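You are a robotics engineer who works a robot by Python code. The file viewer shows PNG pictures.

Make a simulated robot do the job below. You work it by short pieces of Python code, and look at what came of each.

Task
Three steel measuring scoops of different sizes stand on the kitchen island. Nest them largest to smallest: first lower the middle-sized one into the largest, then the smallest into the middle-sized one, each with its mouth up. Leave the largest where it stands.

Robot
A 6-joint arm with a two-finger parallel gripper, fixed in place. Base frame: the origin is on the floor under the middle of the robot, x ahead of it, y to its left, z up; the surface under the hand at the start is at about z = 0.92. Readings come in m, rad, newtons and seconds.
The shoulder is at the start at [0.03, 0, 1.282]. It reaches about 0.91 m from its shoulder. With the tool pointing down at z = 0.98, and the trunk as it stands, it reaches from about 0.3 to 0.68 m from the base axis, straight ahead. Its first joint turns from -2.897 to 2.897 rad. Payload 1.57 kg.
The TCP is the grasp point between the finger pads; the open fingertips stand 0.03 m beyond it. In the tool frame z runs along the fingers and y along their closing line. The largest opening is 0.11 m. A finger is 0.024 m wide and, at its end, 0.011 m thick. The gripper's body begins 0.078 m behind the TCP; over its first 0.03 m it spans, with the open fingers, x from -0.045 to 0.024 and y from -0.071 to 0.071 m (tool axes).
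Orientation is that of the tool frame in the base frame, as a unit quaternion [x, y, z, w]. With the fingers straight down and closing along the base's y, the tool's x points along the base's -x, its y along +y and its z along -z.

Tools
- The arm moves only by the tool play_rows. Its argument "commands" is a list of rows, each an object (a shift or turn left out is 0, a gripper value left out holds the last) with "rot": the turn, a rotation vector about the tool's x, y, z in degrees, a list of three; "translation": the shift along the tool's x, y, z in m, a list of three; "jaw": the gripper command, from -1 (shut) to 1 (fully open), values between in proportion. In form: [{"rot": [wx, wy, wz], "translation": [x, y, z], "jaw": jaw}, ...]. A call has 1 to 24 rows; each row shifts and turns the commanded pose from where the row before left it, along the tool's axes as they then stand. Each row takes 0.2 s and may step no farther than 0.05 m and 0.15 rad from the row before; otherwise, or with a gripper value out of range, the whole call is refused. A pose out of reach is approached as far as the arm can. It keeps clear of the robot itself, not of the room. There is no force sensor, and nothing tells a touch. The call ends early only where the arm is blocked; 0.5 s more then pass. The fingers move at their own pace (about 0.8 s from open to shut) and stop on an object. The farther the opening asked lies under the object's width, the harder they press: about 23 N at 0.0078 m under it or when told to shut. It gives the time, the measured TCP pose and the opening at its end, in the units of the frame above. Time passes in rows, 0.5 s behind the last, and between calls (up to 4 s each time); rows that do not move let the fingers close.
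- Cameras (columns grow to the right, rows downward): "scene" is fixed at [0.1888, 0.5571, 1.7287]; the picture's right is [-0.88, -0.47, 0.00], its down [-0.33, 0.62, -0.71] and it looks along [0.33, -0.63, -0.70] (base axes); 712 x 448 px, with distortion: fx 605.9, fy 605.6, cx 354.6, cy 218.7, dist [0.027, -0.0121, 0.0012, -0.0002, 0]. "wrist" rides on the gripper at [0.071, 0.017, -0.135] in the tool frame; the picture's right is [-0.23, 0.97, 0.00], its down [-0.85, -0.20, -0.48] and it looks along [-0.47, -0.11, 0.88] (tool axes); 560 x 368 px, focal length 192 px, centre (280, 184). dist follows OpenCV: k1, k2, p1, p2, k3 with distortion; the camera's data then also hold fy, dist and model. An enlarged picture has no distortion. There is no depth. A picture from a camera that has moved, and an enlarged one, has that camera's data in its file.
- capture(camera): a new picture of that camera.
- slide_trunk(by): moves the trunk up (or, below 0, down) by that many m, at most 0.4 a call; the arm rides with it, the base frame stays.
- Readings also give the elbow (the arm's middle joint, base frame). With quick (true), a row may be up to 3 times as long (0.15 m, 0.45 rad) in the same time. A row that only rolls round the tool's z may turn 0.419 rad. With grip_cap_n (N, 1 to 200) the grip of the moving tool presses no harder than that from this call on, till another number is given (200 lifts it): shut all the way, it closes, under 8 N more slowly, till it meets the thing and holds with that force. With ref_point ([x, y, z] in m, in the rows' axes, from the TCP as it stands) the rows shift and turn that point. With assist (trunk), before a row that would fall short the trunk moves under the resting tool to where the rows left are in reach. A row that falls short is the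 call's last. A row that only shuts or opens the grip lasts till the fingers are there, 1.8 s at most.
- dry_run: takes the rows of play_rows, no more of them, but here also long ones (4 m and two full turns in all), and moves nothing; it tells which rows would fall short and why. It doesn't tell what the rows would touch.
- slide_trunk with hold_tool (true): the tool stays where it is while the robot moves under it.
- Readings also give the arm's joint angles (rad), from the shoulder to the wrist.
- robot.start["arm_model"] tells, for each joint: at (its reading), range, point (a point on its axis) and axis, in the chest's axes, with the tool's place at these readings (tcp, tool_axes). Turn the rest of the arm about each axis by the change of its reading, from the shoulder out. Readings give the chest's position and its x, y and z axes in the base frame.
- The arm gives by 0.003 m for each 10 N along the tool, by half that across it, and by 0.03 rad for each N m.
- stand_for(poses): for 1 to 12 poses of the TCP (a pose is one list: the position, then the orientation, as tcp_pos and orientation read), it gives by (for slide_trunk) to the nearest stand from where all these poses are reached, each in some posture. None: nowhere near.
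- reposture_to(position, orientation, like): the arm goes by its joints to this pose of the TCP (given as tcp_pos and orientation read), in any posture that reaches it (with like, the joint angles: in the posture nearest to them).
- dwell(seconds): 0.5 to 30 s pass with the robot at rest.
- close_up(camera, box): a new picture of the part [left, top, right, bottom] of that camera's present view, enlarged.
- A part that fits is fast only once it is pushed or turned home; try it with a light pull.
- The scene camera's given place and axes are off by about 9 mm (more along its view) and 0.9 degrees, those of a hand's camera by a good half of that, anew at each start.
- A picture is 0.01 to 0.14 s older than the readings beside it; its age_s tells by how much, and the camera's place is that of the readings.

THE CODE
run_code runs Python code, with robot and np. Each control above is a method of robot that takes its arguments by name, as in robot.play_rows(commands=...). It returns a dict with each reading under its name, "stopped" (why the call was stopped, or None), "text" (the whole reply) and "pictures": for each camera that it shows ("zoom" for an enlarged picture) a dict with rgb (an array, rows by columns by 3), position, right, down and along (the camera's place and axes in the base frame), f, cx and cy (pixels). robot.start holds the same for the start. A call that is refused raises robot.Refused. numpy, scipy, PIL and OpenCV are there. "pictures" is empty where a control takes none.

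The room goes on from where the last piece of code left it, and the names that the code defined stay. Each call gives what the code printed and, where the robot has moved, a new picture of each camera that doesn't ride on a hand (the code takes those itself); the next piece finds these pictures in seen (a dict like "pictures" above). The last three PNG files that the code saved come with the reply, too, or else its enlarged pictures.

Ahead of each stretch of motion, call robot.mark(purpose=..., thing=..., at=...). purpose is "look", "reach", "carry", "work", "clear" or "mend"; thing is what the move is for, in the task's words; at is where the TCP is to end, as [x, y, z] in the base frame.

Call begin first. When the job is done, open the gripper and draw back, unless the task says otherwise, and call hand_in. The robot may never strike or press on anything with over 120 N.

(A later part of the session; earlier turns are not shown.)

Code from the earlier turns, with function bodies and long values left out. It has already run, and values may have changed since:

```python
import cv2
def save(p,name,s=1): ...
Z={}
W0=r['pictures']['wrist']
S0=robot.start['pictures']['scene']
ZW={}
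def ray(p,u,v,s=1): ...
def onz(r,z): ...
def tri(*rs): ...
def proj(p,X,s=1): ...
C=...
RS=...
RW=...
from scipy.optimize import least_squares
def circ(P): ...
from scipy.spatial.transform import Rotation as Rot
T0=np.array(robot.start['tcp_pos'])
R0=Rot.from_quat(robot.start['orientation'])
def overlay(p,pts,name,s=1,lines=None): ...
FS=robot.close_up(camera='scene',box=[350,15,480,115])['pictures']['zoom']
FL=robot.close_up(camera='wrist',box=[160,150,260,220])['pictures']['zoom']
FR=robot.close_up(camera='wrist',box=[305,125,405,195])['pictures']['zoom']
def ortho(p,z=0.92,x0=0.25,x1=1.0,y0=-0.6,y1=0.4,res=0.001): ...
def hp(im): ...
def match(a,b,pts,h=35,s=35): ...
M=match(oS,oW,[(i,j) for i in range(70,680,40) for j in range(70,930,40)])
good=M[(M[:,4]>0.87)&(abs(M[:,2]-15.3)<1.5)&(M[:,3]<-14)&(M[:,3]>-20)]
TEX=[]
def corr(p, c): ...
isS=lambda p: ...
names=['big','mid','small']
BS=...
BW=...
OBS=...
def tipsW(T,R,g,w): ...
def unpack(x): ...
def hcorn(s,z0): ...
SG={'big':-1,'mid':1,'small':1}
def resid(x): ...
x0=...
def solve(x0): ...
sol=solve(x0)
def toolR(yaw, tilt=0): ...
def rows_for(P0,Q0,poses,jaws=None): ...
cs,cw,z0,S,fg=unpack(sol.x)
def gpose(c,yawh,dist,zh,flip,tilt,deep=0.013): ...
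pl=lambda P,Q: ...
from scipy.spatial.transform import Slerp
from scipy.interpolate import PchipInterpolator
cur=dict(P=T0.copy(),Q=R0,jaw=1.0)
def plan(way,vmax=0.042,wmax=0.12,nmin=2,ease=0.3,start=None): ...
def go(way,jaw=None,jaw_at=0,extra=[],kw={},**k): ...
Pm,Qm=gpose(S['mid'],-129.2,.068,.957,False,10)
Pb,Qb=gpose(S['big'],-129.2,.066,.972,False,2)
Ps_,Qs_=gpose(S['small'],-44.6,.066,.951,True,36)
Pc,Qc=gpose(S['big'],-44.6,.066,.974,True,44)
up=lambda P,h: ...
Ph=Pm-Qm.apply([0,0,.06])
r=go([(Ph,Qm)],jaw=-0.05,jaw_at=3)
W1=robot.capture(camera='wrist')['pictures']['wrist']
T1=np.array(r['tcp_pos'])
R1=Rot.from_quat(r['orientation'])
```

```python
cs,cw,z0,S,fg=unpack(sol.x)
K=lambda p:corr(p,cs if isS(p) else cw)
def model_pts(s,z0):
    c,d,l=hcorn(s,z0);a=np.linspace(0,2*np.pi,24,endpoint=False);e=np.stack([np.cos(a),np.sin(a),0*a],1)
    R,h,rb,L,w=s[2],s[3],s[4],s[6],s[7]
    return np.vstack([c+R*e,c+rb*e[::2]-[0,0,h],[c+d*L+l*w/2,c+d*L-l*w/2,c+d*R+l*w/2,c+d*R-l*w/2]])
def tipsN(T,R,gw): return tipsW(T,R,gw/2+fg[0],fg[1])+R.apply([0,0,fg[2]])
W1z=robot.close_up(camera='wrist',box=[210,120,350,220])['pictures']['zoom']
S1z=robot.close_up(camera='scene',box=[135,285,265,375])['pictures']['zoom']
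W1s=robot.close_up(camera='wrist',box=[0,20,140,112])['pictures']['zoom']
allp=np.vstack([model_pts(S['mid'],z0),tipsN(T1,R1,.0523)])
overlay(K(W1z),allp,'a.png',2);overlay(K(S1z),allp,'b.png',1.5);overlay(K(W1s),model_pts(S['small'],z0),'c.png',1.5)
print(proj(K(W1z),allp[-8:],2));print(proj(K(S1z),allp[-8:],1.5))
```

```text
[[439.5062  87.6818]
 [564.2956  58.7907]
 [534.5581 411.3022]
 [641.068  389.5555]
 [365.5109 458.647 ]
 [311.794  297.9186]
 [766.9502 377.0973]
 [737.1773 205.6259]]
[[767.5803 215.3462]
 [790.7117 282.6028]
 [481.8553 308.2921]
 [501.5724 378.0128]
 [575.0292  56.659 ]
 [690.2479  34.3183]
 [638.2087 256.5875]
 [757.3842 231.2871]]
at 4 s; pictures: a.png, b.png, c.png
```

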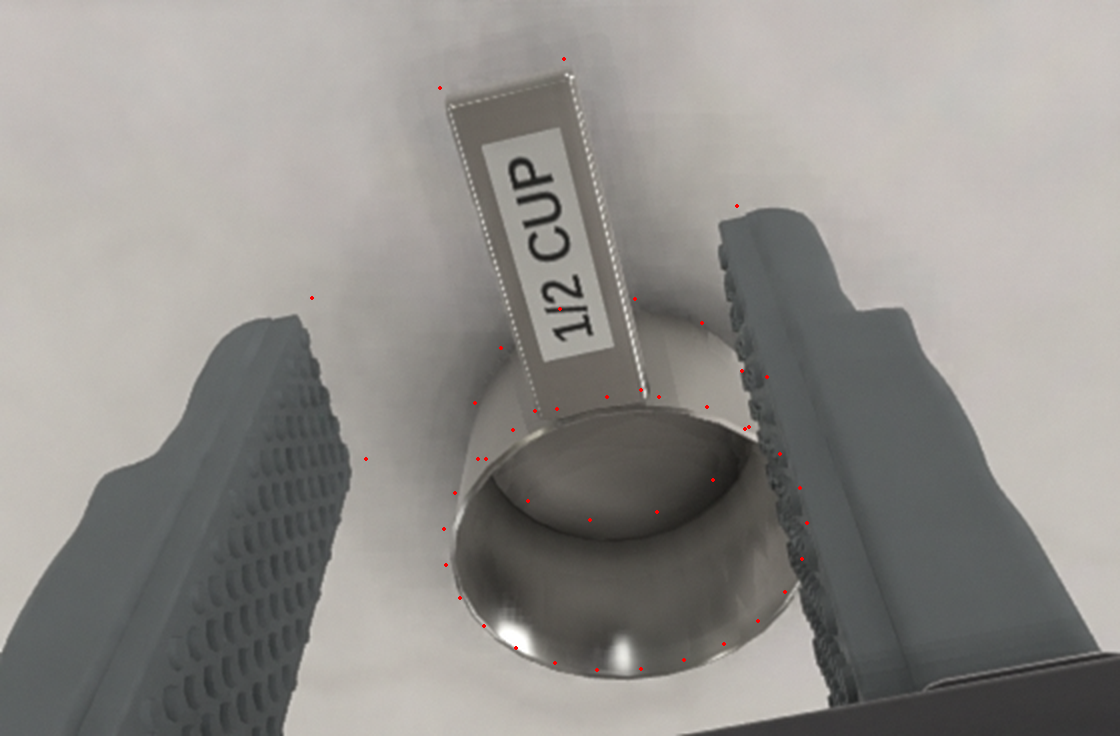

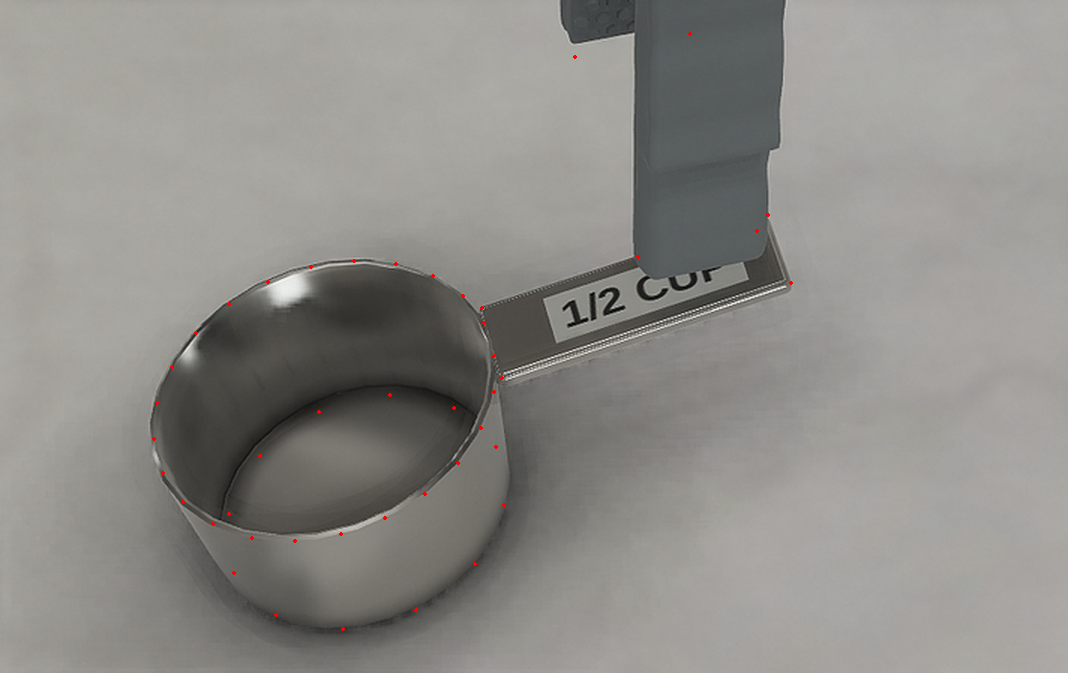

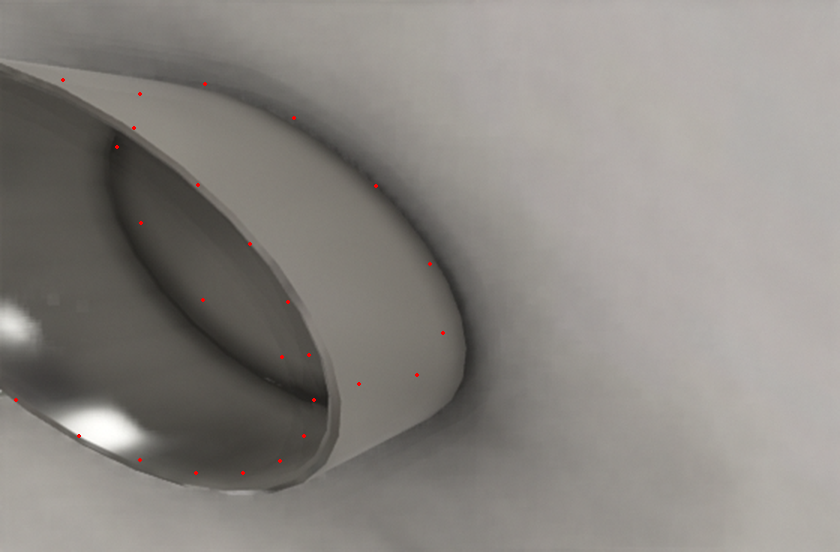

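```python
def cam_in_tool(p,T,R):
    return R.inv().apply(p['position']-T),R.inv().apply(np.stack([p['right'],p['down'],p['along']]))
print(cam_in_tool(W0,T0,R0));print(cam_in_tool(W1,T1,R1))
CA=cam_in_tool(W0,T0,R0)[1];CP=np.array([.071,.017,-.135])
def tool_from_cam(p):
    A=np.stack([p['right'],p['down'],p['along']],1);R=Rot.from_matrix(A@CA);return p['position']-R.apply(CP),R
print(tool_from_cam(W0)[0],T0,tool_from_cam(W1)[0],T1,Ph)
OBS+=[('han','mid',W1z,2,[(446,103),(574,73),(538,420),(650,400)]),
('rim','mid',W1z,2,[(452,555),(462,510),(490,470),(540,428),(640,405),(700,412),(750,435),(800,590),(760,635),(700,667),(620,679),(550,667),(490,635),(462,600)]),
('bot','mid',W1z,2,[(500,350),(478,392),(700,323),(660,308)]),
('rim','small',W1s,1.5,[(60,85),(140,131),(200,181),(270,255),(322,335),(340,410),(328,465),(280,490),(220,493),(140,470),(60,430)]),
('bot','small',W1s,1.5,[(220,89),(300,127),(380,193),(440,270),(466,350),(455,398)])]
TIP=[(FL,1.5,W0,.1098,[0,1],[[530,318],[461,151]]),(FR,1.5,W0,.1098,[2,3],[[272,331],[254,143]]),(FS,1.5,W0,.1098,[0,1],[[558,345],[656,369]]),
(W1z,2,W1,.0523,[0,1,3],[[348,476],[297,315],[720,221]]),(S1z,1.5,W1,.0523,[0],[[572,44]])]
def resid(x):
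    cs,cw,z0,S,fg=unpack(x)
    K=lambda p:corr(p,cs if isS(p) else cw)
    r=[cs[:3]/[.005,.005,.008],cs[3:]/.009,cw[:3]/.003,cw[3:]/.005,[(z0-.92)/.003],[(fg[0]-.0012)/.0007,(fg[1]-.0115)/.0005,fg[2]/.001]]
    for p,a,q,b in TEX:
        r.append((onz(ray(K(p),*a),z0)-onz(ray(K(q),*b),z0))[:2]/.0007)
    for kind,n,p,s,dat in OBS:
        k=K(p);cx,cy,R,h,rb,yaw,L,w=S[n]
        if kind=='rim':
            P=np.array([onz(ray(k,*a,s),z0+h) for a in dat]);r.append((np.linalg.norm(P[:,:2]-[cx,cy],axis=1)-R)/.0006)
        elif kind=='bot':
            P=np.array([onz(ray(k,*a,s),z0) for a in dat]);r.append((np.linalg.norm(P[:,:2]-[cx,cy],axis=1)-rb)/.001)
        else:
            c,d,l=hcorn(S[n],z0);l=l*SG[n]
            P=np.array([onz(ray(k,*a,s),z0+h) for a in dat])
            Q=np.array([c+d*L+l*w/2,c+d*L-l*w/2,c+d*R+l*w/2,c+d*R-l*w/2])
            E=(P-Q)
            r.append(E@l/.0007);r.append((E@d)[:2]/.0007)
    for p,s,wp,gw,idx,uv in TIP:
        T,R=tool_from_cam(wp);t=tipsW(T,R,gw/2+fg[0],fg[1])+R.apply([0,0,fg[2]])
        r.append((proj(K(p),t[idx],s)-uv).ravel()/4)
    return np.concatenate([np.ravel(a) for a in r])
sol=solve(sol.x);print(sol.fun[-20:])
cs,cw,z0,S,fg=unpack(sol.x)
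```

```text
(array([ 0.0717,  0.0178, -0.1341]), array([[-0.2274,  0.9738,  0.0009],
       [-0.8552, -0.1992, -0.4786],
       [-0.4659, -0.1096,  0.8781]]))
(array([ 0.0701,  0.0152, -0.1345]), array([[-0.2247,  0.9745,  0.0013],
       [-0.8557, -0.1967, -0.4785],
       [-0.4661, -0.1086,  0.8781]]))
[ 0.4865 -0.161   1.2762] [ 0.4872 -0.1618  1.2771] [0.6422 0.149  1.0322] [0.6403 0.1493 1.0326] [0.6413 0.149  1.0328]
rms 0.7032235185132522 max 2.13798745961619
[-0.0077 -0.0018  0.0076  0.0092 -0.0024  0.0036] [ 0.0038 -0.0002 -0.0018 -0.0028  0.0017 -0.0013] 0.9170468348389186 0.0014256546033789882 [ 0.0012  0.0118 -0.0003]
big [0.4184 0.0147 0.0416 0.0488 0.0373 0.6994 0.1014 0.0188] 40.07213056343302 sd [0.0004 0.0005 0.0002 0.0005]
mid [ 0.6926  0.2148  0.0338  0.0406  0.0287 -2.2544  0.094   0.0189] -129.16706156276814 sd [0.0006 0.0005 0.0001 0.0005]
small [ 0.7247 -0.0707  0.0278  0.034   0.0217 -0.7807  0.0863  0.0185] -44.73165167427196 sd [0.0007 0.0005 0.0001 0.0005]
[ 0.1219 -0.2837 -0.4623  0.1526 -0.0064  0.2102 -0.1633 -0.0418 -0.4389
  0.5045 -0.5956  0.8042  0.4506 -0.1706 -0.6062  0.2095  0.1723  0.3004
  0.3493 -0.6614]
at 4 s; pictures: none, as the robot has not moved
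```

```python
Pm,Qm=gpose(S['mid'],np.degrees(S['mid'][5]),.068,z0+S['mid'][3]-.0015,False,10)
robot.mark(purpose='reach',thing='middle-sized scoop',at=[float(v) for v in Pm])
r=go([(Pm,Qm)],vmax=.02,extra=[dict(jaw=-1.0)])
W2=robot.capture(camera='wrist')['pictures']['wrist']
W2z=robot.close_up(camera='wrist',box=[200,110,370,230])['pictures']['zoom']
S2z=robot.close_up(camera='scene',box=[135,285,265,375])['pictures']['zoom']
allp=np.vstack([model_pts(S['mid'],z0),tipsN(*tool_from_cam(W2),r['grip_width'])])
overlay(K(W2z),allp,'a.png',2);overlay(K(S2z),allp,'b.png',1.5)
```

```text
6 rows
clock: 5.8
tcp_pos: [0.6485, 0.1614, 0.9727]
orientation: [-0.427, 0.9, 0.037, 0.078]
grip_width: 0.0002
joint angles: [-0.215, 1.187, 0.0, 1.038, -0.089, 0.916, -1.016]
elbow: [0.3539, 0.0684, 1.3798]
joints allow a turn about the tool's z of: [4.014, -1.92]
trunk travel left (down, up): [-0.275, 0.315]
chest position: [-0.001, 0.0006, 1.2812]
chest axes: [[1.0, 0.0, 0.0001], [0.0, 1.0, 0.0], [-0.0001, 0.0, 1.0]]
err [ 0.0008  0.0016 -0.0002] [0.0127 0.0938 0.0684]
at 6 s; pictures: scene, a.png, b.png
```

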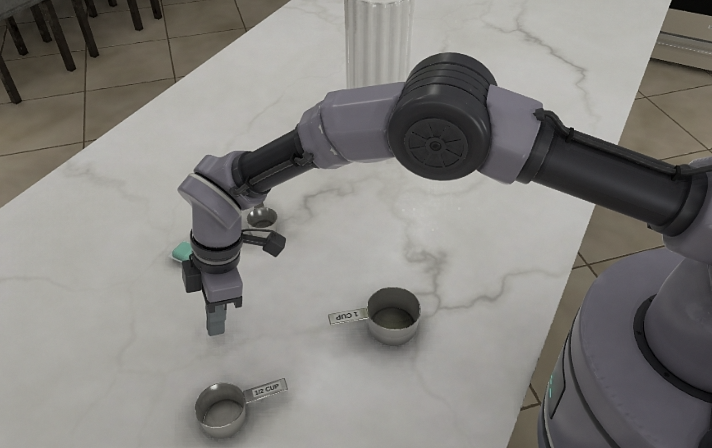

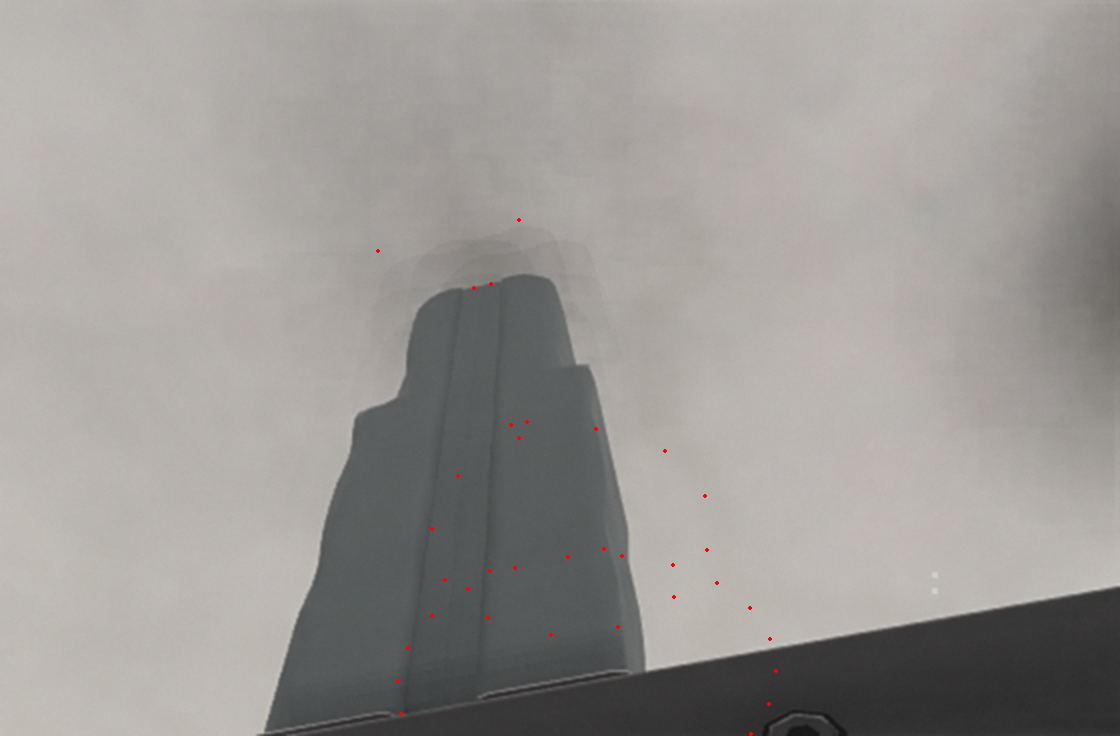

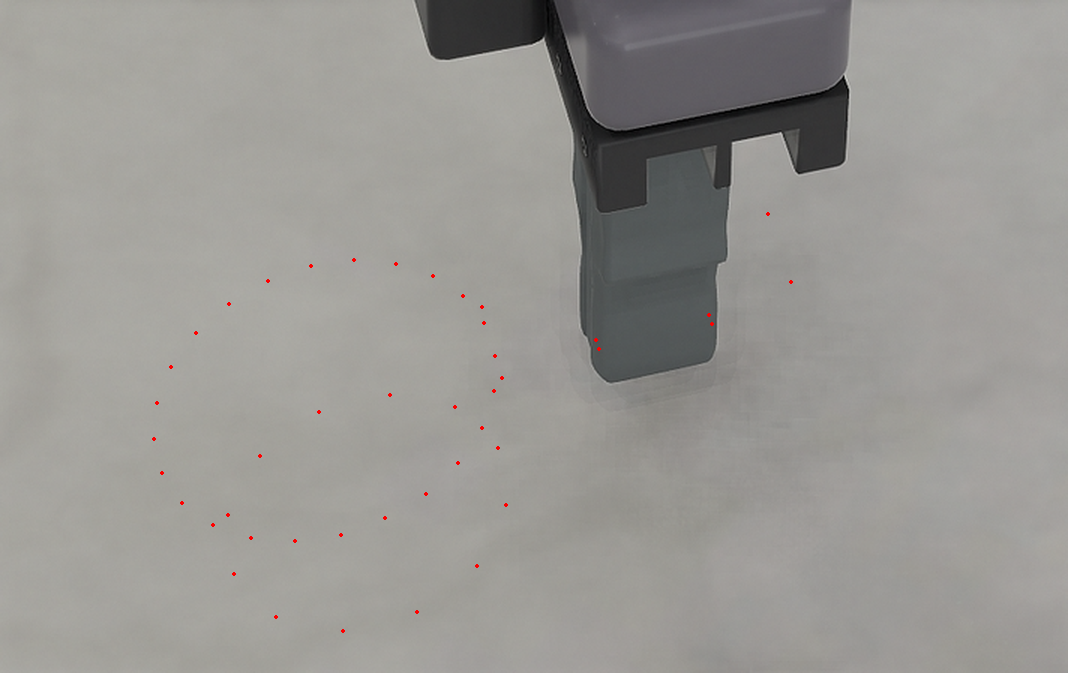

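```python
S3=robot.capture(camera='scene')['pictures']['scene']
S3z=robot.close_up(camera='scene',box=[175,360,310,447])['pictures']['zoom']
W3=robot.capture(camera='wrist')['pictures']['wrist']
save(S3z,'b.png',1.5);save(W3,'a.png',2)
overlay(K(S3),np.vstack([model_pts(S[n],z0) for n in names]),'c.png',2)
```

```text
at 6 s; pictures: b.png, a.png, c.png
```

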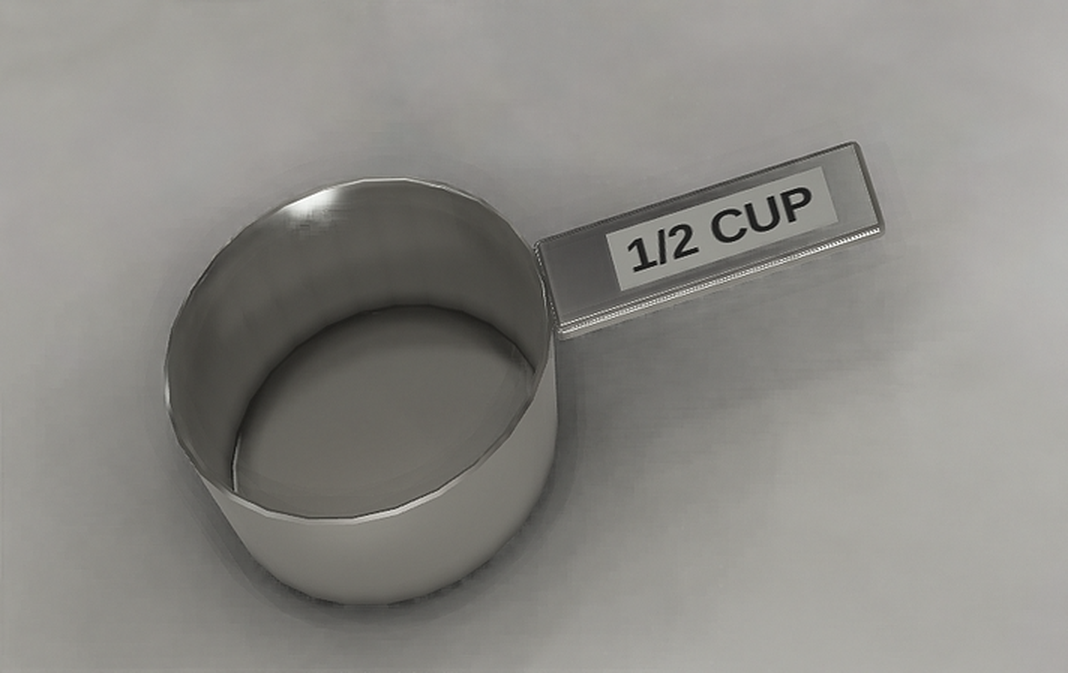

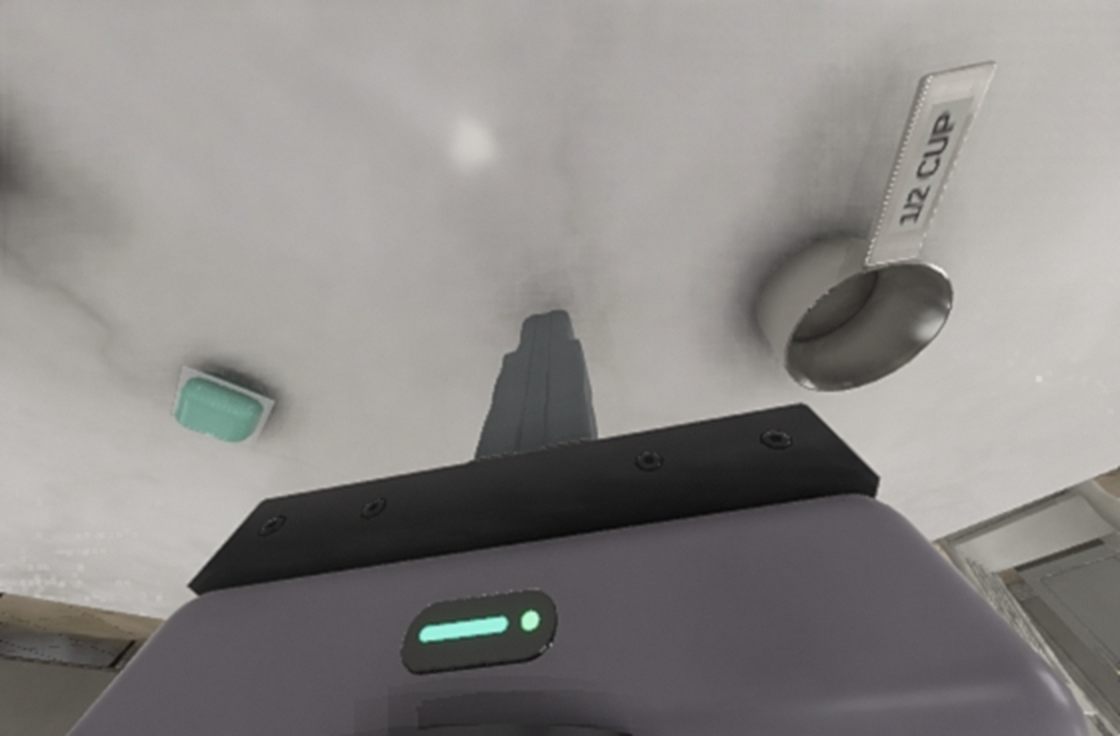

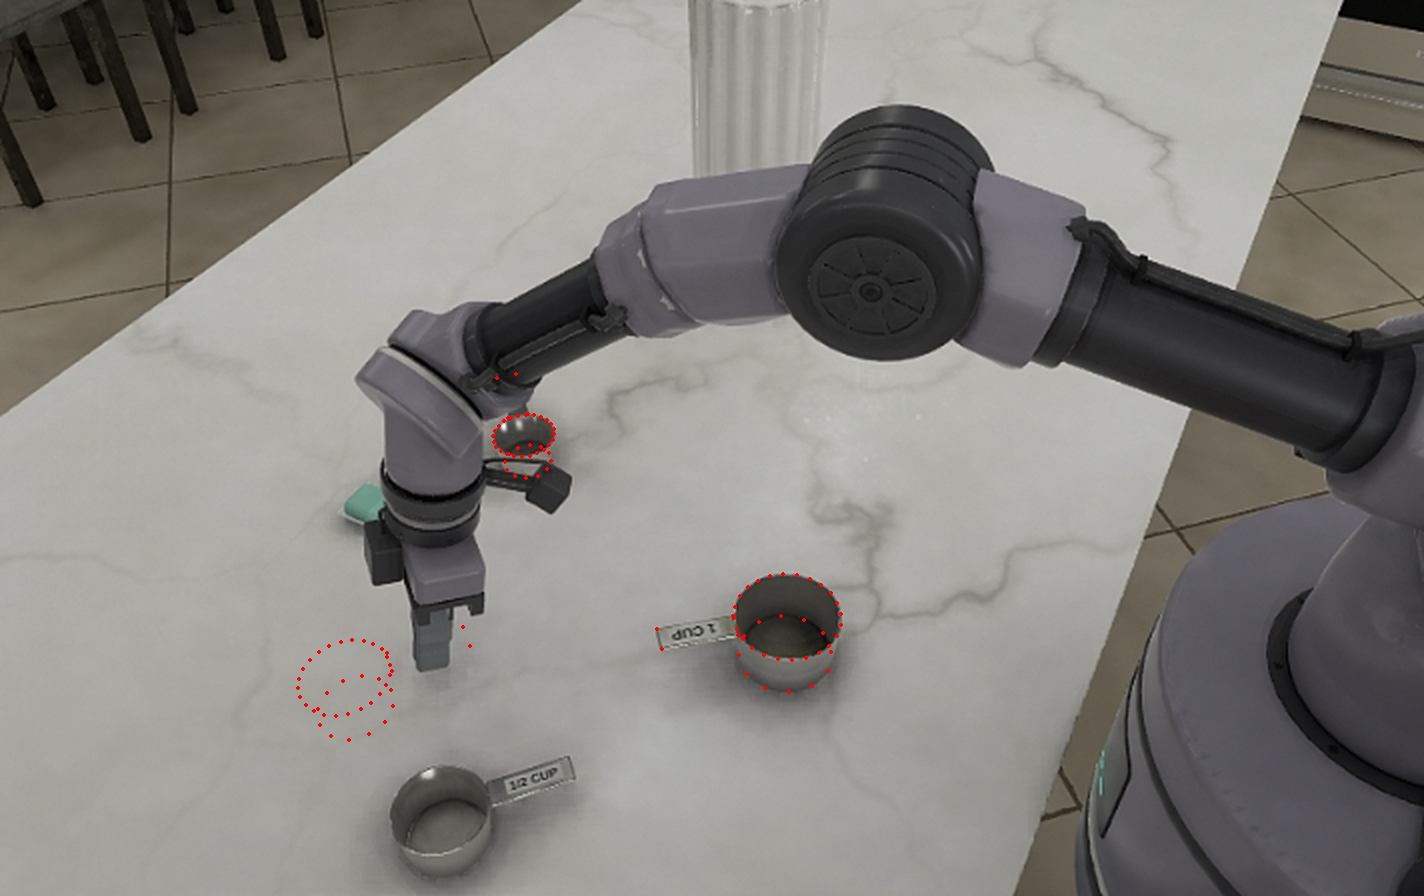

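```python
zr=z0+S['mid'][3]
rs=[(165,370),(185,300),(235,232),(300,194),(400,177),(470,196),(530,245),(555,330),(535,395),(490,458),(420,505),(330,523),(250,508),(195,465),(170,415)]
rw=[(786,358),(797,320),(830,285),(905,259),(940,269),(953,298),(940,330),(900,366),(835,390),(800,382)]
print(circ(np.array([onz(ray(K(S3z),*a,1.5),zr) for a in rs])),circ(np.array([onz(ray(K(W3),*a,2),zr) for a in rw])))
hs=[(858,142),(885,228),(537,243),(561,330)];hw=[(922,76),(997,61),(865,264),(918,256)]
for a,b in zip(hs,hw): print(onz(ray(K(S3z),*a,1.5),zr),onz(ray(K(W3),*b,2),zr),tri(ray(K(S3z),*a,1.5),ray(K(W3),*b,2)))
hh=np.array([(onz(ray(K(S3z),*a,1.5),zr)+onz(ray(K(W3),*b,2),zr))/2 for a,b in zip(hs,hw)])
d=hh[:2].mean(0)-hh[2:].mean(0);print(np.degrees(np.arctan2(d[1],d[0])),hh[:2].mean(0)-d/np.linalg.norm(d)*.094)
```

```text
(array([0.5623, 0.2696]), np.float64(0.0339063312837407), np.float64(0.00028004617094822297)) (array([0.5594, 0.2697]), np.float64(0.034116769168915435), np.float64(0.00047414362496532586))
[0.5057 0.194  0.9577] [0.5054 0.1915 0.9577] (array([0.5055, 0.1929, 0.9564]), [np.float64(0.0008932123396291335), np.float64(0.0008932123396291707)])
[0.4919 0.2066 0.9577] [0.49   0.2055 0.9577] (array([0.491 , 0.206 , 0.9579]), [np.float64(0.001050330830013988), np.float64(0.0010503308300139065)])
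[0.546  0.2384 0.9577] [0.544  0.2373 0.9577] (array([0.5449, 0.238 , 0.9576]), [np.float64(0.0011218872981851582), np.float64(0.0011218872981850452)])
[0.5322 0.2506 0.9577] [0.5296 0.251  0.9577] (array([0.5307, 0.2506, 0.9587]), [np.float64(0.0010492229412949312), np.float64(0.0010492229412950912)])
-131.48251698336153 [0.5605 0.2698 0.9577]
at 6 s; pictures: none, as the robot has not moved
```

```python
mid2=S['mid'].copy();mid2[:2]=[.5610,.2697];mid2[5]=np.radians(-131.5)
Pm,Qm=gpose(mid2,-131.5,.068,zr-.0015,False,10)
robot.mark(purpose='mend',thing='middle-sized scoop',at=[float(v) for v in Pm])
Ph=Pm-Qm.apply([0,0,.04])
r=go([(cur['P']*.7+Ph*.3+[0,0,.035],Qm),(Ph,Qm)],jaw=-0.05,vmax=.035)
W4=robot.capture(camera='wrist')['pictures']['wrist']
W4z=robot.close_up(camera='wrist',box=[200,110,370,230])['pictures']['zoom']
S4z=robot.close_up(camera='scene',box=[175,360,310,447])['pictures']['zoom']
allp=np.vstack([model_pts(mid2,z0),tipsN(*tool_from_cam(W4),r['grip_width'])])
overlay(K(W4z),allp,'a.png',2);overlay(K(S4z),allp,'b.png',1.5)
```

```text
7 rows
clock: 7.7
tcp_pos: [0.5082, 0.2127, 1.0119]
orientation: [-0.409, 0.908, 0.035, 0.079]
grip_width: 0.0524
joint angles: [-0.384, 0.819, 0.0, 1.714, 0.035, 0.531, -0.744]
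elbow: [0.2855, 0.1039, 1.4909]
joints allow a turn about the tool's z of: [3.665, -2.269]
trunk travel left (down, up): [-0.275, 0.315]
chest position: [-0.0009, 0.0006, 1.2812]
chest axes: [[1.0, 0.0, 0.0], [0.0, 1.0, 0.0], [0.0, 0.0, 1.0]]
err [-0.0012  0.0013 -0.0004] [ 0.0613  0.0825 -0.0028]
at 8 s; pictures: scene, a.png, b.png
```

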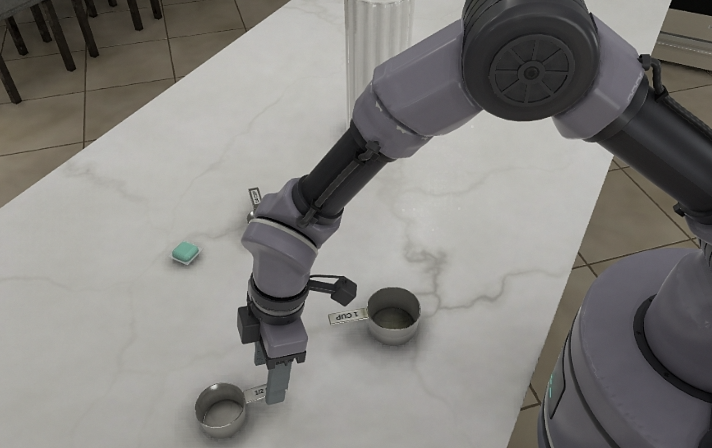

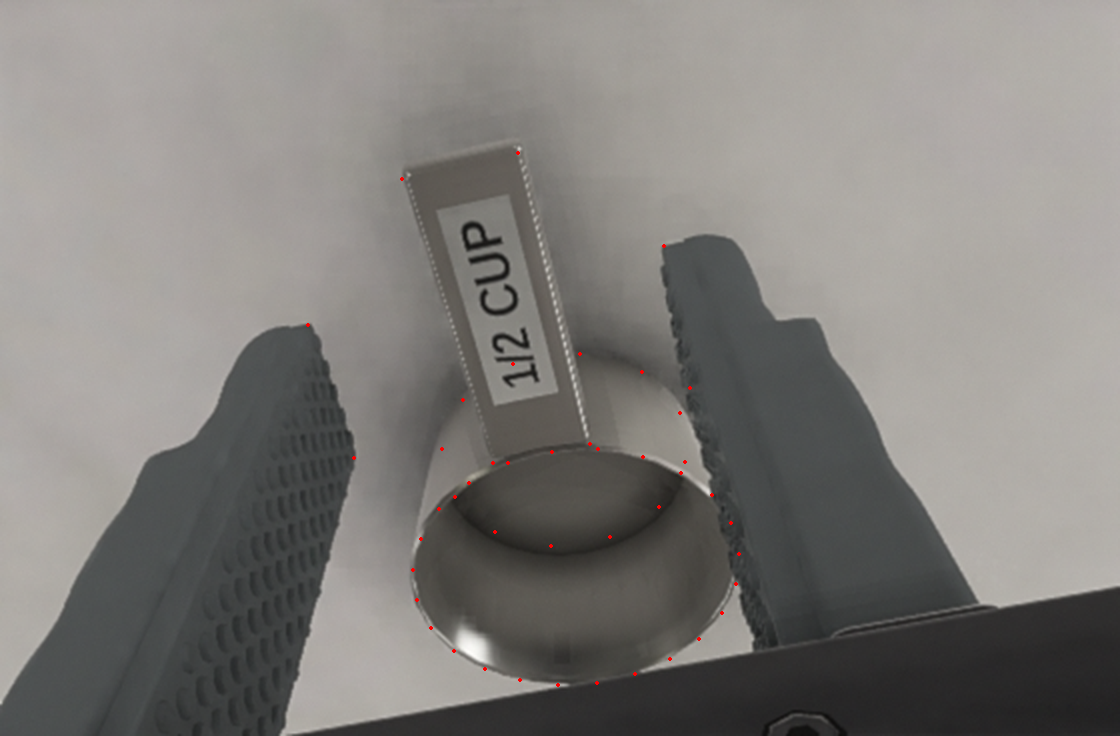

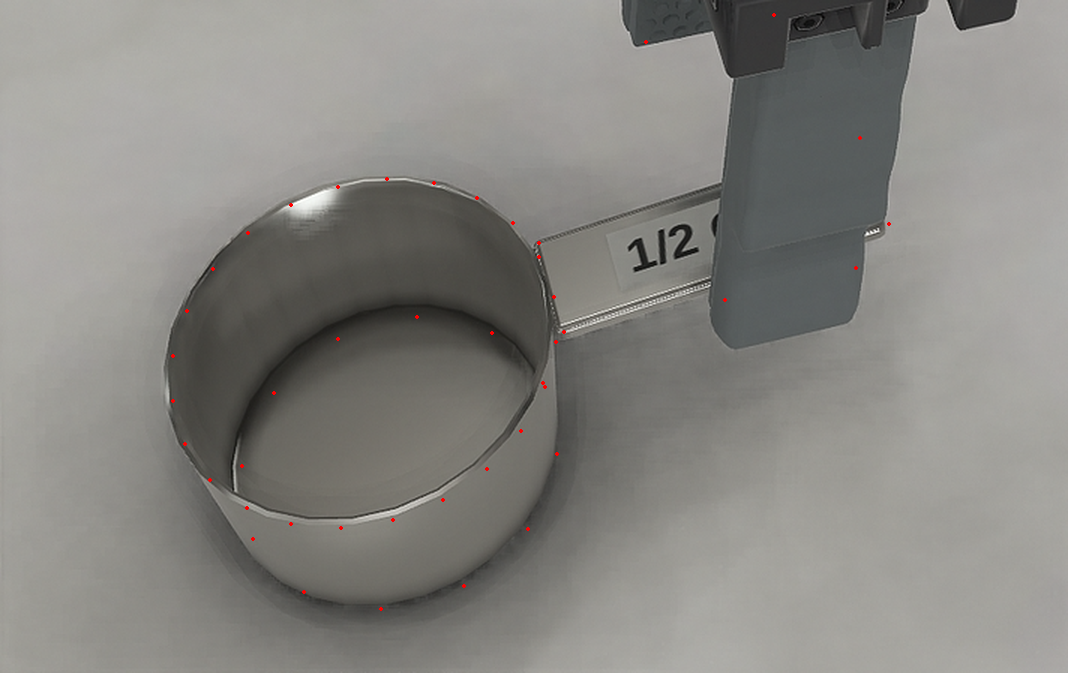

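```python
def same(a,b,box):
    l,t,rr,bb=box
    g=lambda p:cv2.GaussianBlur(cv2.cvtColor(p['rgb'],cv2.COLOR_RGB2GRAY),(0,0),1).astype(np.float32)
    c=cv2.matchTemplate(g(b)[t-4:bb+4,l-4:rr+4],g(a)[t:bb,l:rr],cv2.TM_CCOEFF_NORMED)
    k=np.unravel_index(c.argmax(),c.shape);return c.max(),k[0]-4,k[1]-4
ref=seen['scene']
robot.mark(purpose='reach',thing='middle-sized scoop',at=[float(v) for v in Pm])
r=go([(Pm,Qm)],vmax=.016)
now=r['pictures'].get('scene') or robot.capture(camera='scene')['pictures']['scene']
m=same(ref,now,[190,385,238,440]);print(m)
if m[0]>.85 and abs(m[1])<=1 and abs(m[2])<=1:
    r=robot.play_rows(commands=[dict(jaw=-1.0)]);print(r['text'])
W5=robot.capture(camera='wrist')['pictures']['wrist']
W5z=robot.close_up(camera='wrist',box=[200,110,370,230])['pictures']['zoom']
S5z=robot.close_up(camera='scene',box=[175,360,310,447])['pictures']['zoom']
allp=np.vstack([model_pts(mid2,z0),tipsN(*tool_from_cam(W5),r['grip_width'])])
overlay(K(W5z),allp,'a.png',2);overlay(K(S5z),allp,'b.png',1.5)
```

```text
4 rows
clock: 8.8
tcp_pos: [0.5145, 0.2169, 0.9713]
orientation: [-0.409, 0.909, 0.036, 0.078]
grip_width: 0.0524
joint angles: [-0.387, 0.92, 0.0, 1.667, 0.072, 0.473, -0.749]
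elbow: [0.3039, 0.1108, 1.4613]
joints allow a turn about the tool's z of: [3.665, -2.269]
trunk travel left (down, up): [-0.275, 0.315]
chest position: [-0.0009, 0.0007, 1.2812]
chest axes: [[1.0, 0.0, 0.0], [0.0, 1.0, -0.0001], [0.0, 0.0001, 1.0]]
err [ 0.0005  0.0003 -0.0016] [-0.0855  0.1487  0.0572]
(np.float32(0.999254), np.int64(0), np.int64(0))
clock: 10.0
tcp_pos: [0.5145, 0.2169, 0.9715]
orientation: [-0.409, 0.908, 0.036, 0.079]
grip_width: 0.0193
joint angles: [-0.387, 0.918, 0.0, 1.669, 0.072, 0.471, -0.749]
elbow: [0.3039, 0.1108, 1.4613]
joints allow a turn about the tool's z of: [3.665, -2.269]
trunk travel left (down, up): [-0.275, 0.315]
chest position: [-0.0009, 0.0006, 1.2812]
chest axes: [[1.0, 0.0, 0.0], [0.0, 1.0, 0.0], [0.0, 0.0, 1.0]]
at 10 s; pictures: scene, a.png, b.png
```

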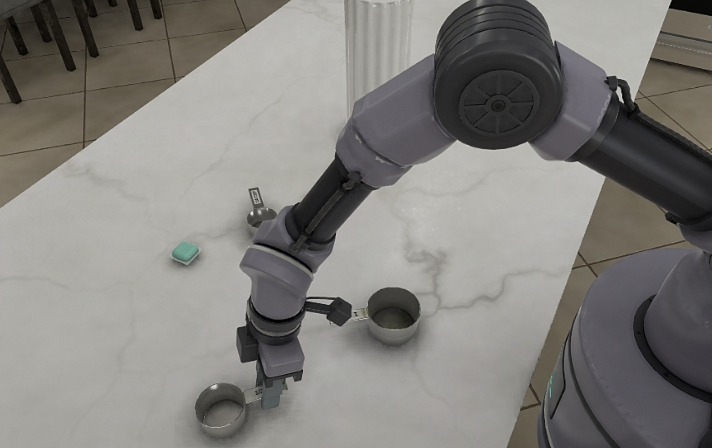

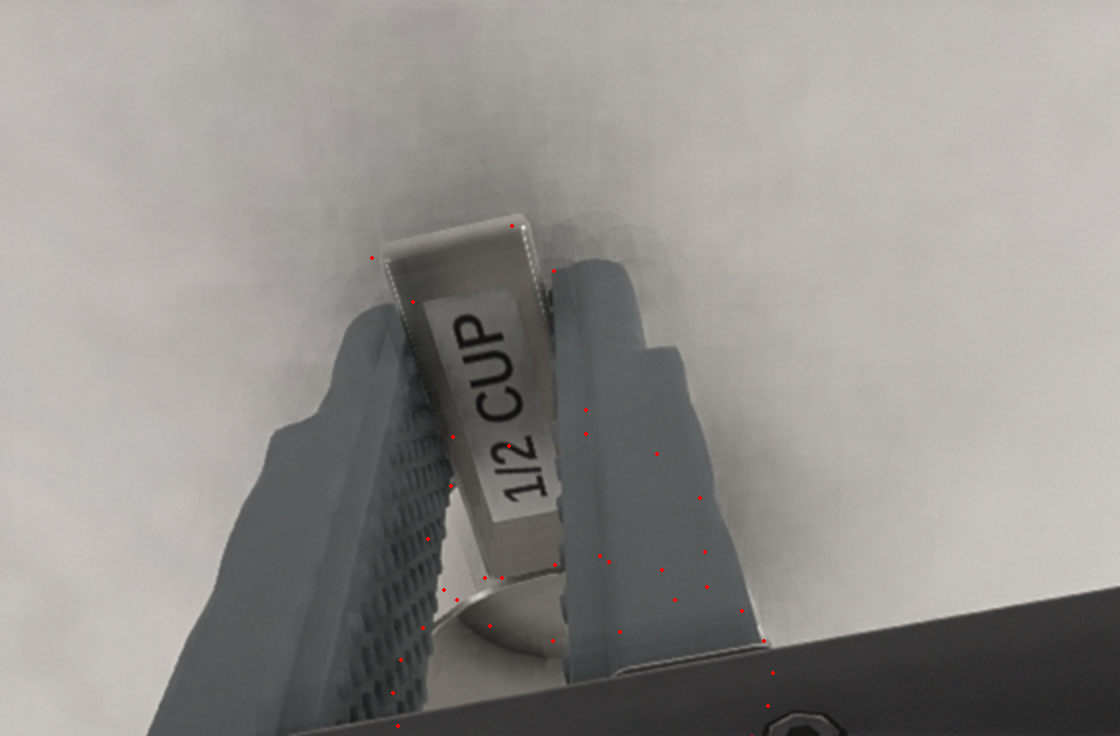

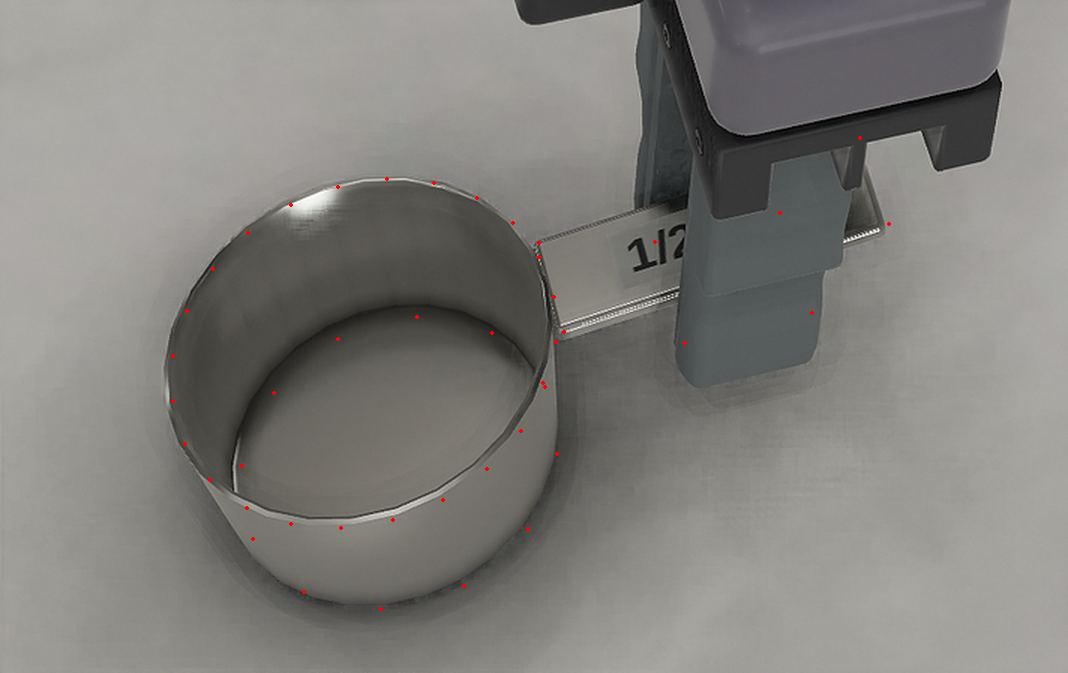

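```python
am=robot.start['arm_model'];IDX=[0,1,3,4,5,6]
def fk(q,chest=np.array([-0.0009,0.0006,1.2812])):
    R=np.eye(3);t=np.zeros(3)
    for i in IDX:
        Ri=Rot.from_rotvec(np.array(am['axis'][i])*(q[i]-am['at'][i])).as_matrix();p=np.array(am['point'][i])
        t=t+R@(p-Ri@p);R=R@Ri
    return chest+R@np.array(am['tcp'])+t,Rot.from_matrix(R@np.array(am['tool_axes']).T)
def ik(P,Q,q0,dz=0):
    def f(x):
        q=np.zeros(7);q[IDX]=x;p,r=fk(q);return np.r_[p+[0,0,dz]-P,.3*(r.inv()*Q).as_rotvec(),1e-4*(x-np.array(q0)[IDX])]
    s=least_squares(f,np.array(q0)[IDX]);q=np.zeros(7);q[IDX]=s.x;return q,np.linalg.norm(s.fun[:6])
qn=np.array(r['joint angles']);print(fk(qn)[0],r['tcp_pos'])
# the held scoop's frame: origin at the centre of its rim, x along the handle
def frame(c,yaw,dip=0): return np.array(c,float),Rot.from_euler('z',yaw,degrees=True)*Rot.from_euler('y',-dip,degrees=True)
Fc,Fq=frame([.5612,.2697,zr],-131.5)
G=(Fq.inv().apply(cur['P']-Fc),Fq.inv()*cur['Q'])
def tool_for(F): return F[0]+F[1].apply(G[0]),F[1]*G[1]
big=S['big'];zb=z0+big[3]
def nest(yaw,dip,lift=0,back=.001,th=.003):
    d=np.array([np.cos(np.radians(yaw)),np.sin(np.radians(yaw)),0])
    _,q=frame([0,0,0],yaw,dip)
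    piv=np.array([big[0],big[1],zb+lift])+d*.0405
    return piv-q.apply([.0405+back,0,-th]),q
def trace(poses,q0,dz=0):
    out=[];q=q0
    for P,Q in poses:
        q,e=ik(P,Q,q,dz);out.append(np.r_[q[IDX],e])
    return np.array(out)
for yaw in (-131.5,-110,-90,180):
    F=nest(yaw,0,.055);F2=nest(yaw,7,.001)
    poses,_=plan([(up(cur['P'],.06),cur['Q']),tool_for(F)])
    p2,_=plan([tool_for(nest(yaw,0,.02)),tool_for(F2)],start=tool_for(F),vmax=.015,wmax=.05)
    t=trace(poses+p2,qn);print(yaw,'max step',abs(np.diff(t[:,:6],axis=0)).max(0));print(t[len(poses)-1],t[-1])
```

```text
[0.513  0.2176 0.9712] [0.5145, 0.2169, 0.9715]
-131.5 max step [0.1032 0.0512 0.1041 0.3157 0.051  0.338 ]
[ 0.2189  0.4798  2.351   0.5227  0.3142 -1.7221  0.    ] [ 0.1363  0.6472  2.2802  0.1773  0.2198 -1.2655  0.    ]
-110 max step [0.1096 0.0514 0.0844 0.1669 0.0496 0.2207]
[ 0.2552  0.5388  2.2098  0.3242  0.478  -2.0088  0.    ] [ 0.1684  0.6787  2.1817  0.1093  0.3197 -1.6528  0.    ]
-90 max step [0.1079 0.0509 0.0662 0.099  0.0532 0.2499]
[ 0.2475  0.6013  2.0662  0.1714  0.6285 -2.2706  0.    ] [ 0.169   0.7144  2.0792  0.0415  0.417  -1.9828  0.    ]
180 max step [0.0622 0.0587 0.1344 0.861  0.0916 0.8339]
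[-0.0514  0.4197  2.5037 -0.2135  0.0519  0.2382  0.    ] [-0.046   0.6182  2.3825 -0.0529  0.1024  0.0477  0.    ]
at 10 s; pictures: none, as the robot has not moved
```

```python
YM=-115
Fh=nest(YM,0,.053,th=.004);Fn=nest(YM,6.5,.0005,th=.004)
Pt,Qt=tool_for(Fh);P0,Q0=cur['P'].copy(),cur['Q']
sl=Slerp([0,1],Rot.concatenate([Q0,Qt]))
w1=P0*.95+Pt*.05;w1[2]=P0[2]+.04
w2=P0*.55+Pt*.45;w2[2]=Pt[2]+.008
robot.mark(purpose='carry',thing='middle-sized scoop',at=[float(v) for v in tool_for(Fn)[0]])
r=go([(w1,sl(.03)),(w2,sl(.45)),(Pt,Qt)],vmax=.034)
def held_pts(F,s):
    t=s.copy();t[:2]=0;t[5]=0
    return F[0]+F[1].apply(model_pts(t,-s[3]))
W6=robot.capture(camera='wrist')['pictures']['wrist']
W6z=robot.close_up(camera='wrist',box=[200,110,370,230])['pictures']['zoom']
S6z=robot.close_up(camera='scene',box=[320,245,470,355])['pictures']['zoom']
allp=np.vstack([model_pts(big,z0),held_pts(Fh,S['mid'])])
overlay(K(W6z),allp,'a.png',2);overlay(K(S6z),allp,'b.png',2)
```

```text
14 rows
clock: 13.2
tcp_pos: [0.3892, -0.0478, 1.0381]
orientation: [-0.534, 0.841, 0.045, 0.074]
grip_width: 0.0193
joint angles: [0.243, 0.524, 0.0, 2.253, 0.379, 0.424, -1.936]
elbow: [0.2272, -0.0486, 1.559]
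joints allow a turn about the tool's z of: [4.887, -1.047]
trunk travel left (down, up): [-0.275, 0.315]
chest position: [-0.0006, 0.0005, 1.2812]
chest axes: [[1.0, 0.0, -0.0002], [0.0, 1.0, 0.0001], [0.0002, -0.0001, 1.0]]
err [0.0006 0.001  0.    ] [0.2213 0.0648 0.153 ]
at 13 s; pictures: scene, a.png, b.png
```

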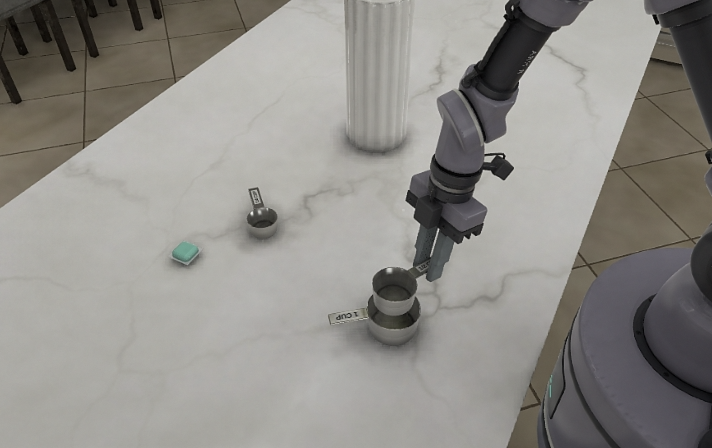

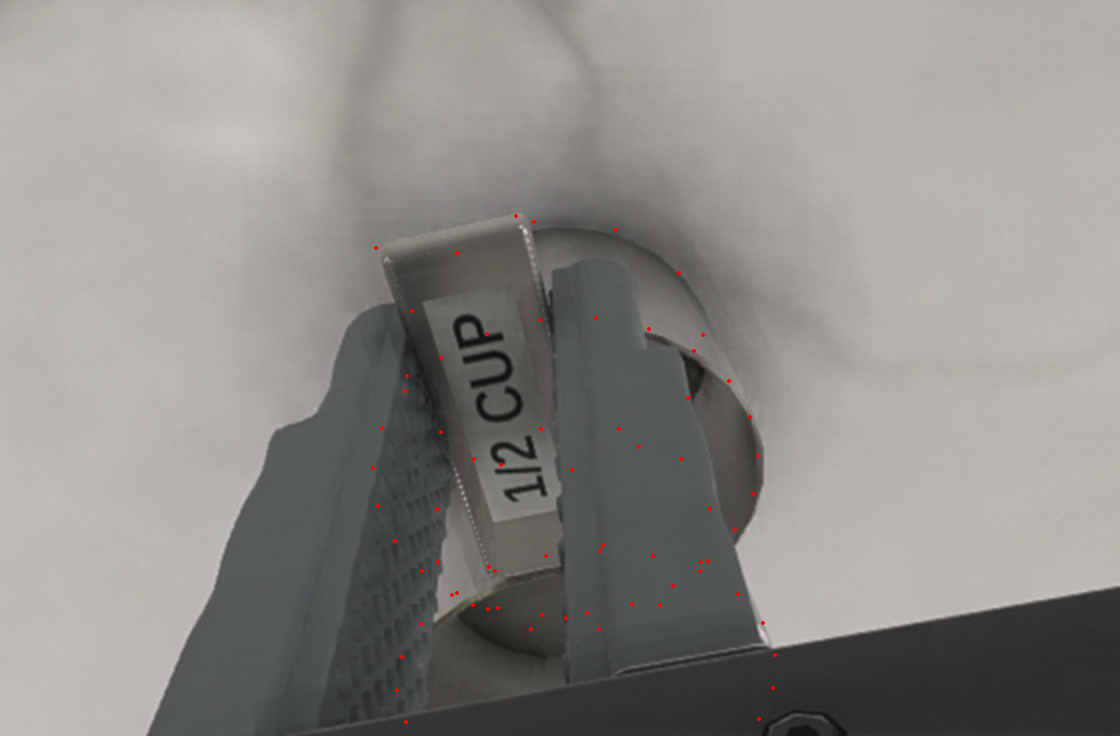

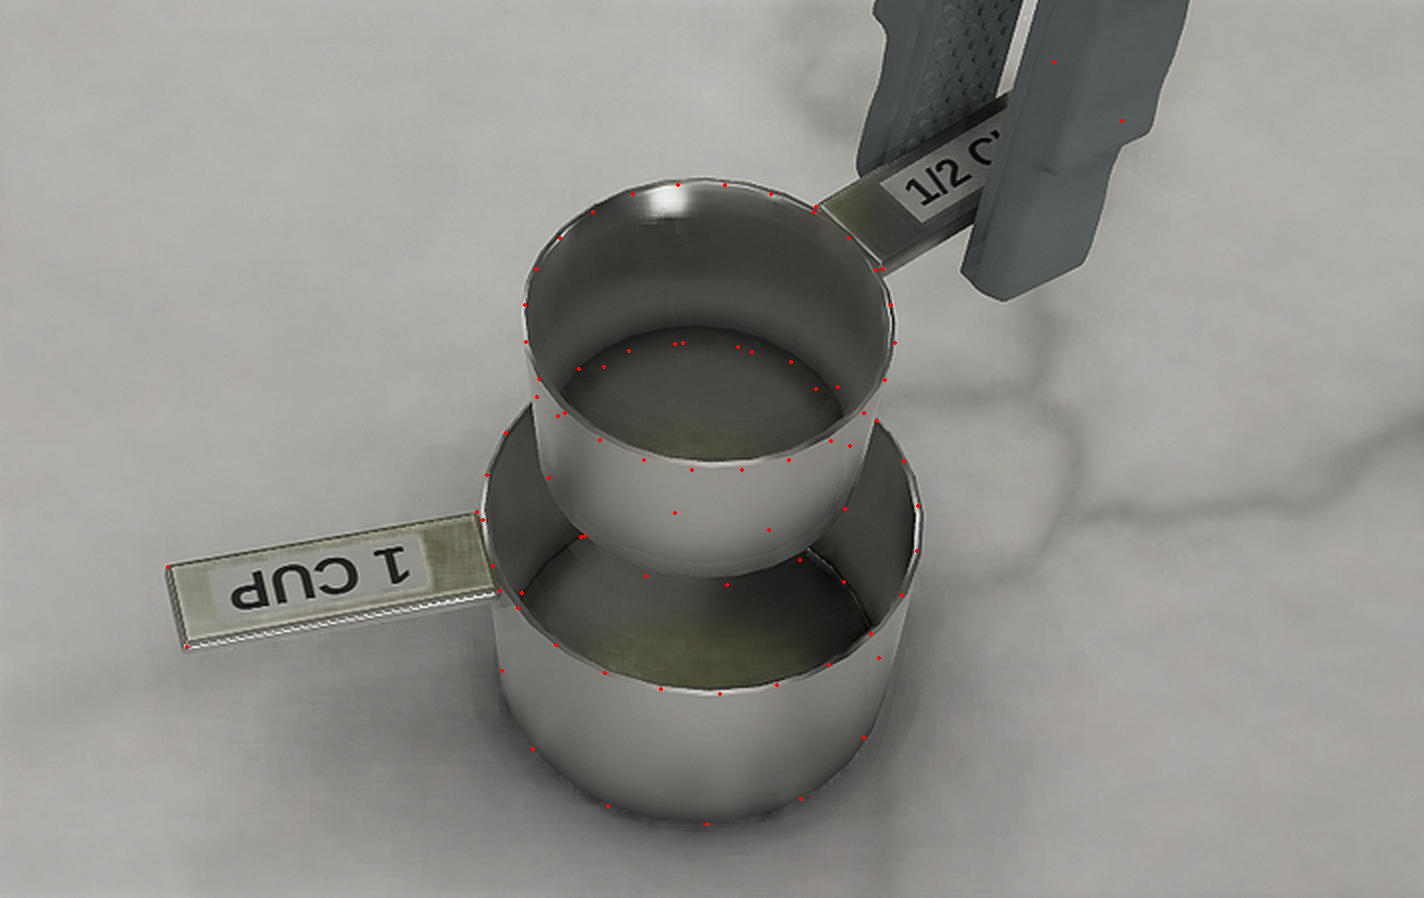

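```python
robot.mark(purpose='carry',thing='middle-sized scoop',at=[float(v) for v in tool_for(Fn)[0]])
r=go([tool_for(nest(YM,2,.022,th=.004)),tool_for(Fn)],vmax=.011,wmax=.04,ease=.35)
W7=robot.capture(camera='wrist')['pictures']['wrist']
W7z=robot.close_up(camera='wrist',box=[200,110,370,230])['pictures']['zoom']
S7z=robot.close_up(camera='scene',box=[320,255,470,355])['pictures']['zoom']
allp=np.vstack([model_pts(big,z0),held_pts(Fn,S['mid'])])
overlay(K(W7z),allp,'a.png',2);overlay(K(S7z),allp,'b.png',2)
```

```text
8 rows
clock: 15.0
tcp_pos: [0.388, -0.0442, 0.989]
orientation: [-0.535, 0.844, 0.017, 0.027]
grip_width: 0.0193
joint angles: [0.166, 0.668, 0.0, 2.217, 0.185, 0.284, -1.616]
elbow: [0.2662, -0.0389, 1.5302]
joints allow a turn about the tool's z of: [4.538, -1.396]
trunk travel left (down, up): [-0.275, 0.315]
chest position: [-0.0008, 0.0006, 1.2812]
chest axes: [[1.0, 0.0, -0.0001], [0.0, 1.0, 0.0], [0.0001, 0.0, 1.0]]
err [-0.0016  0.0024  0.0002] [ 0.0273 -0.1575  0.2591]
at 15 s; pictures: scene, a.png, b.png
```

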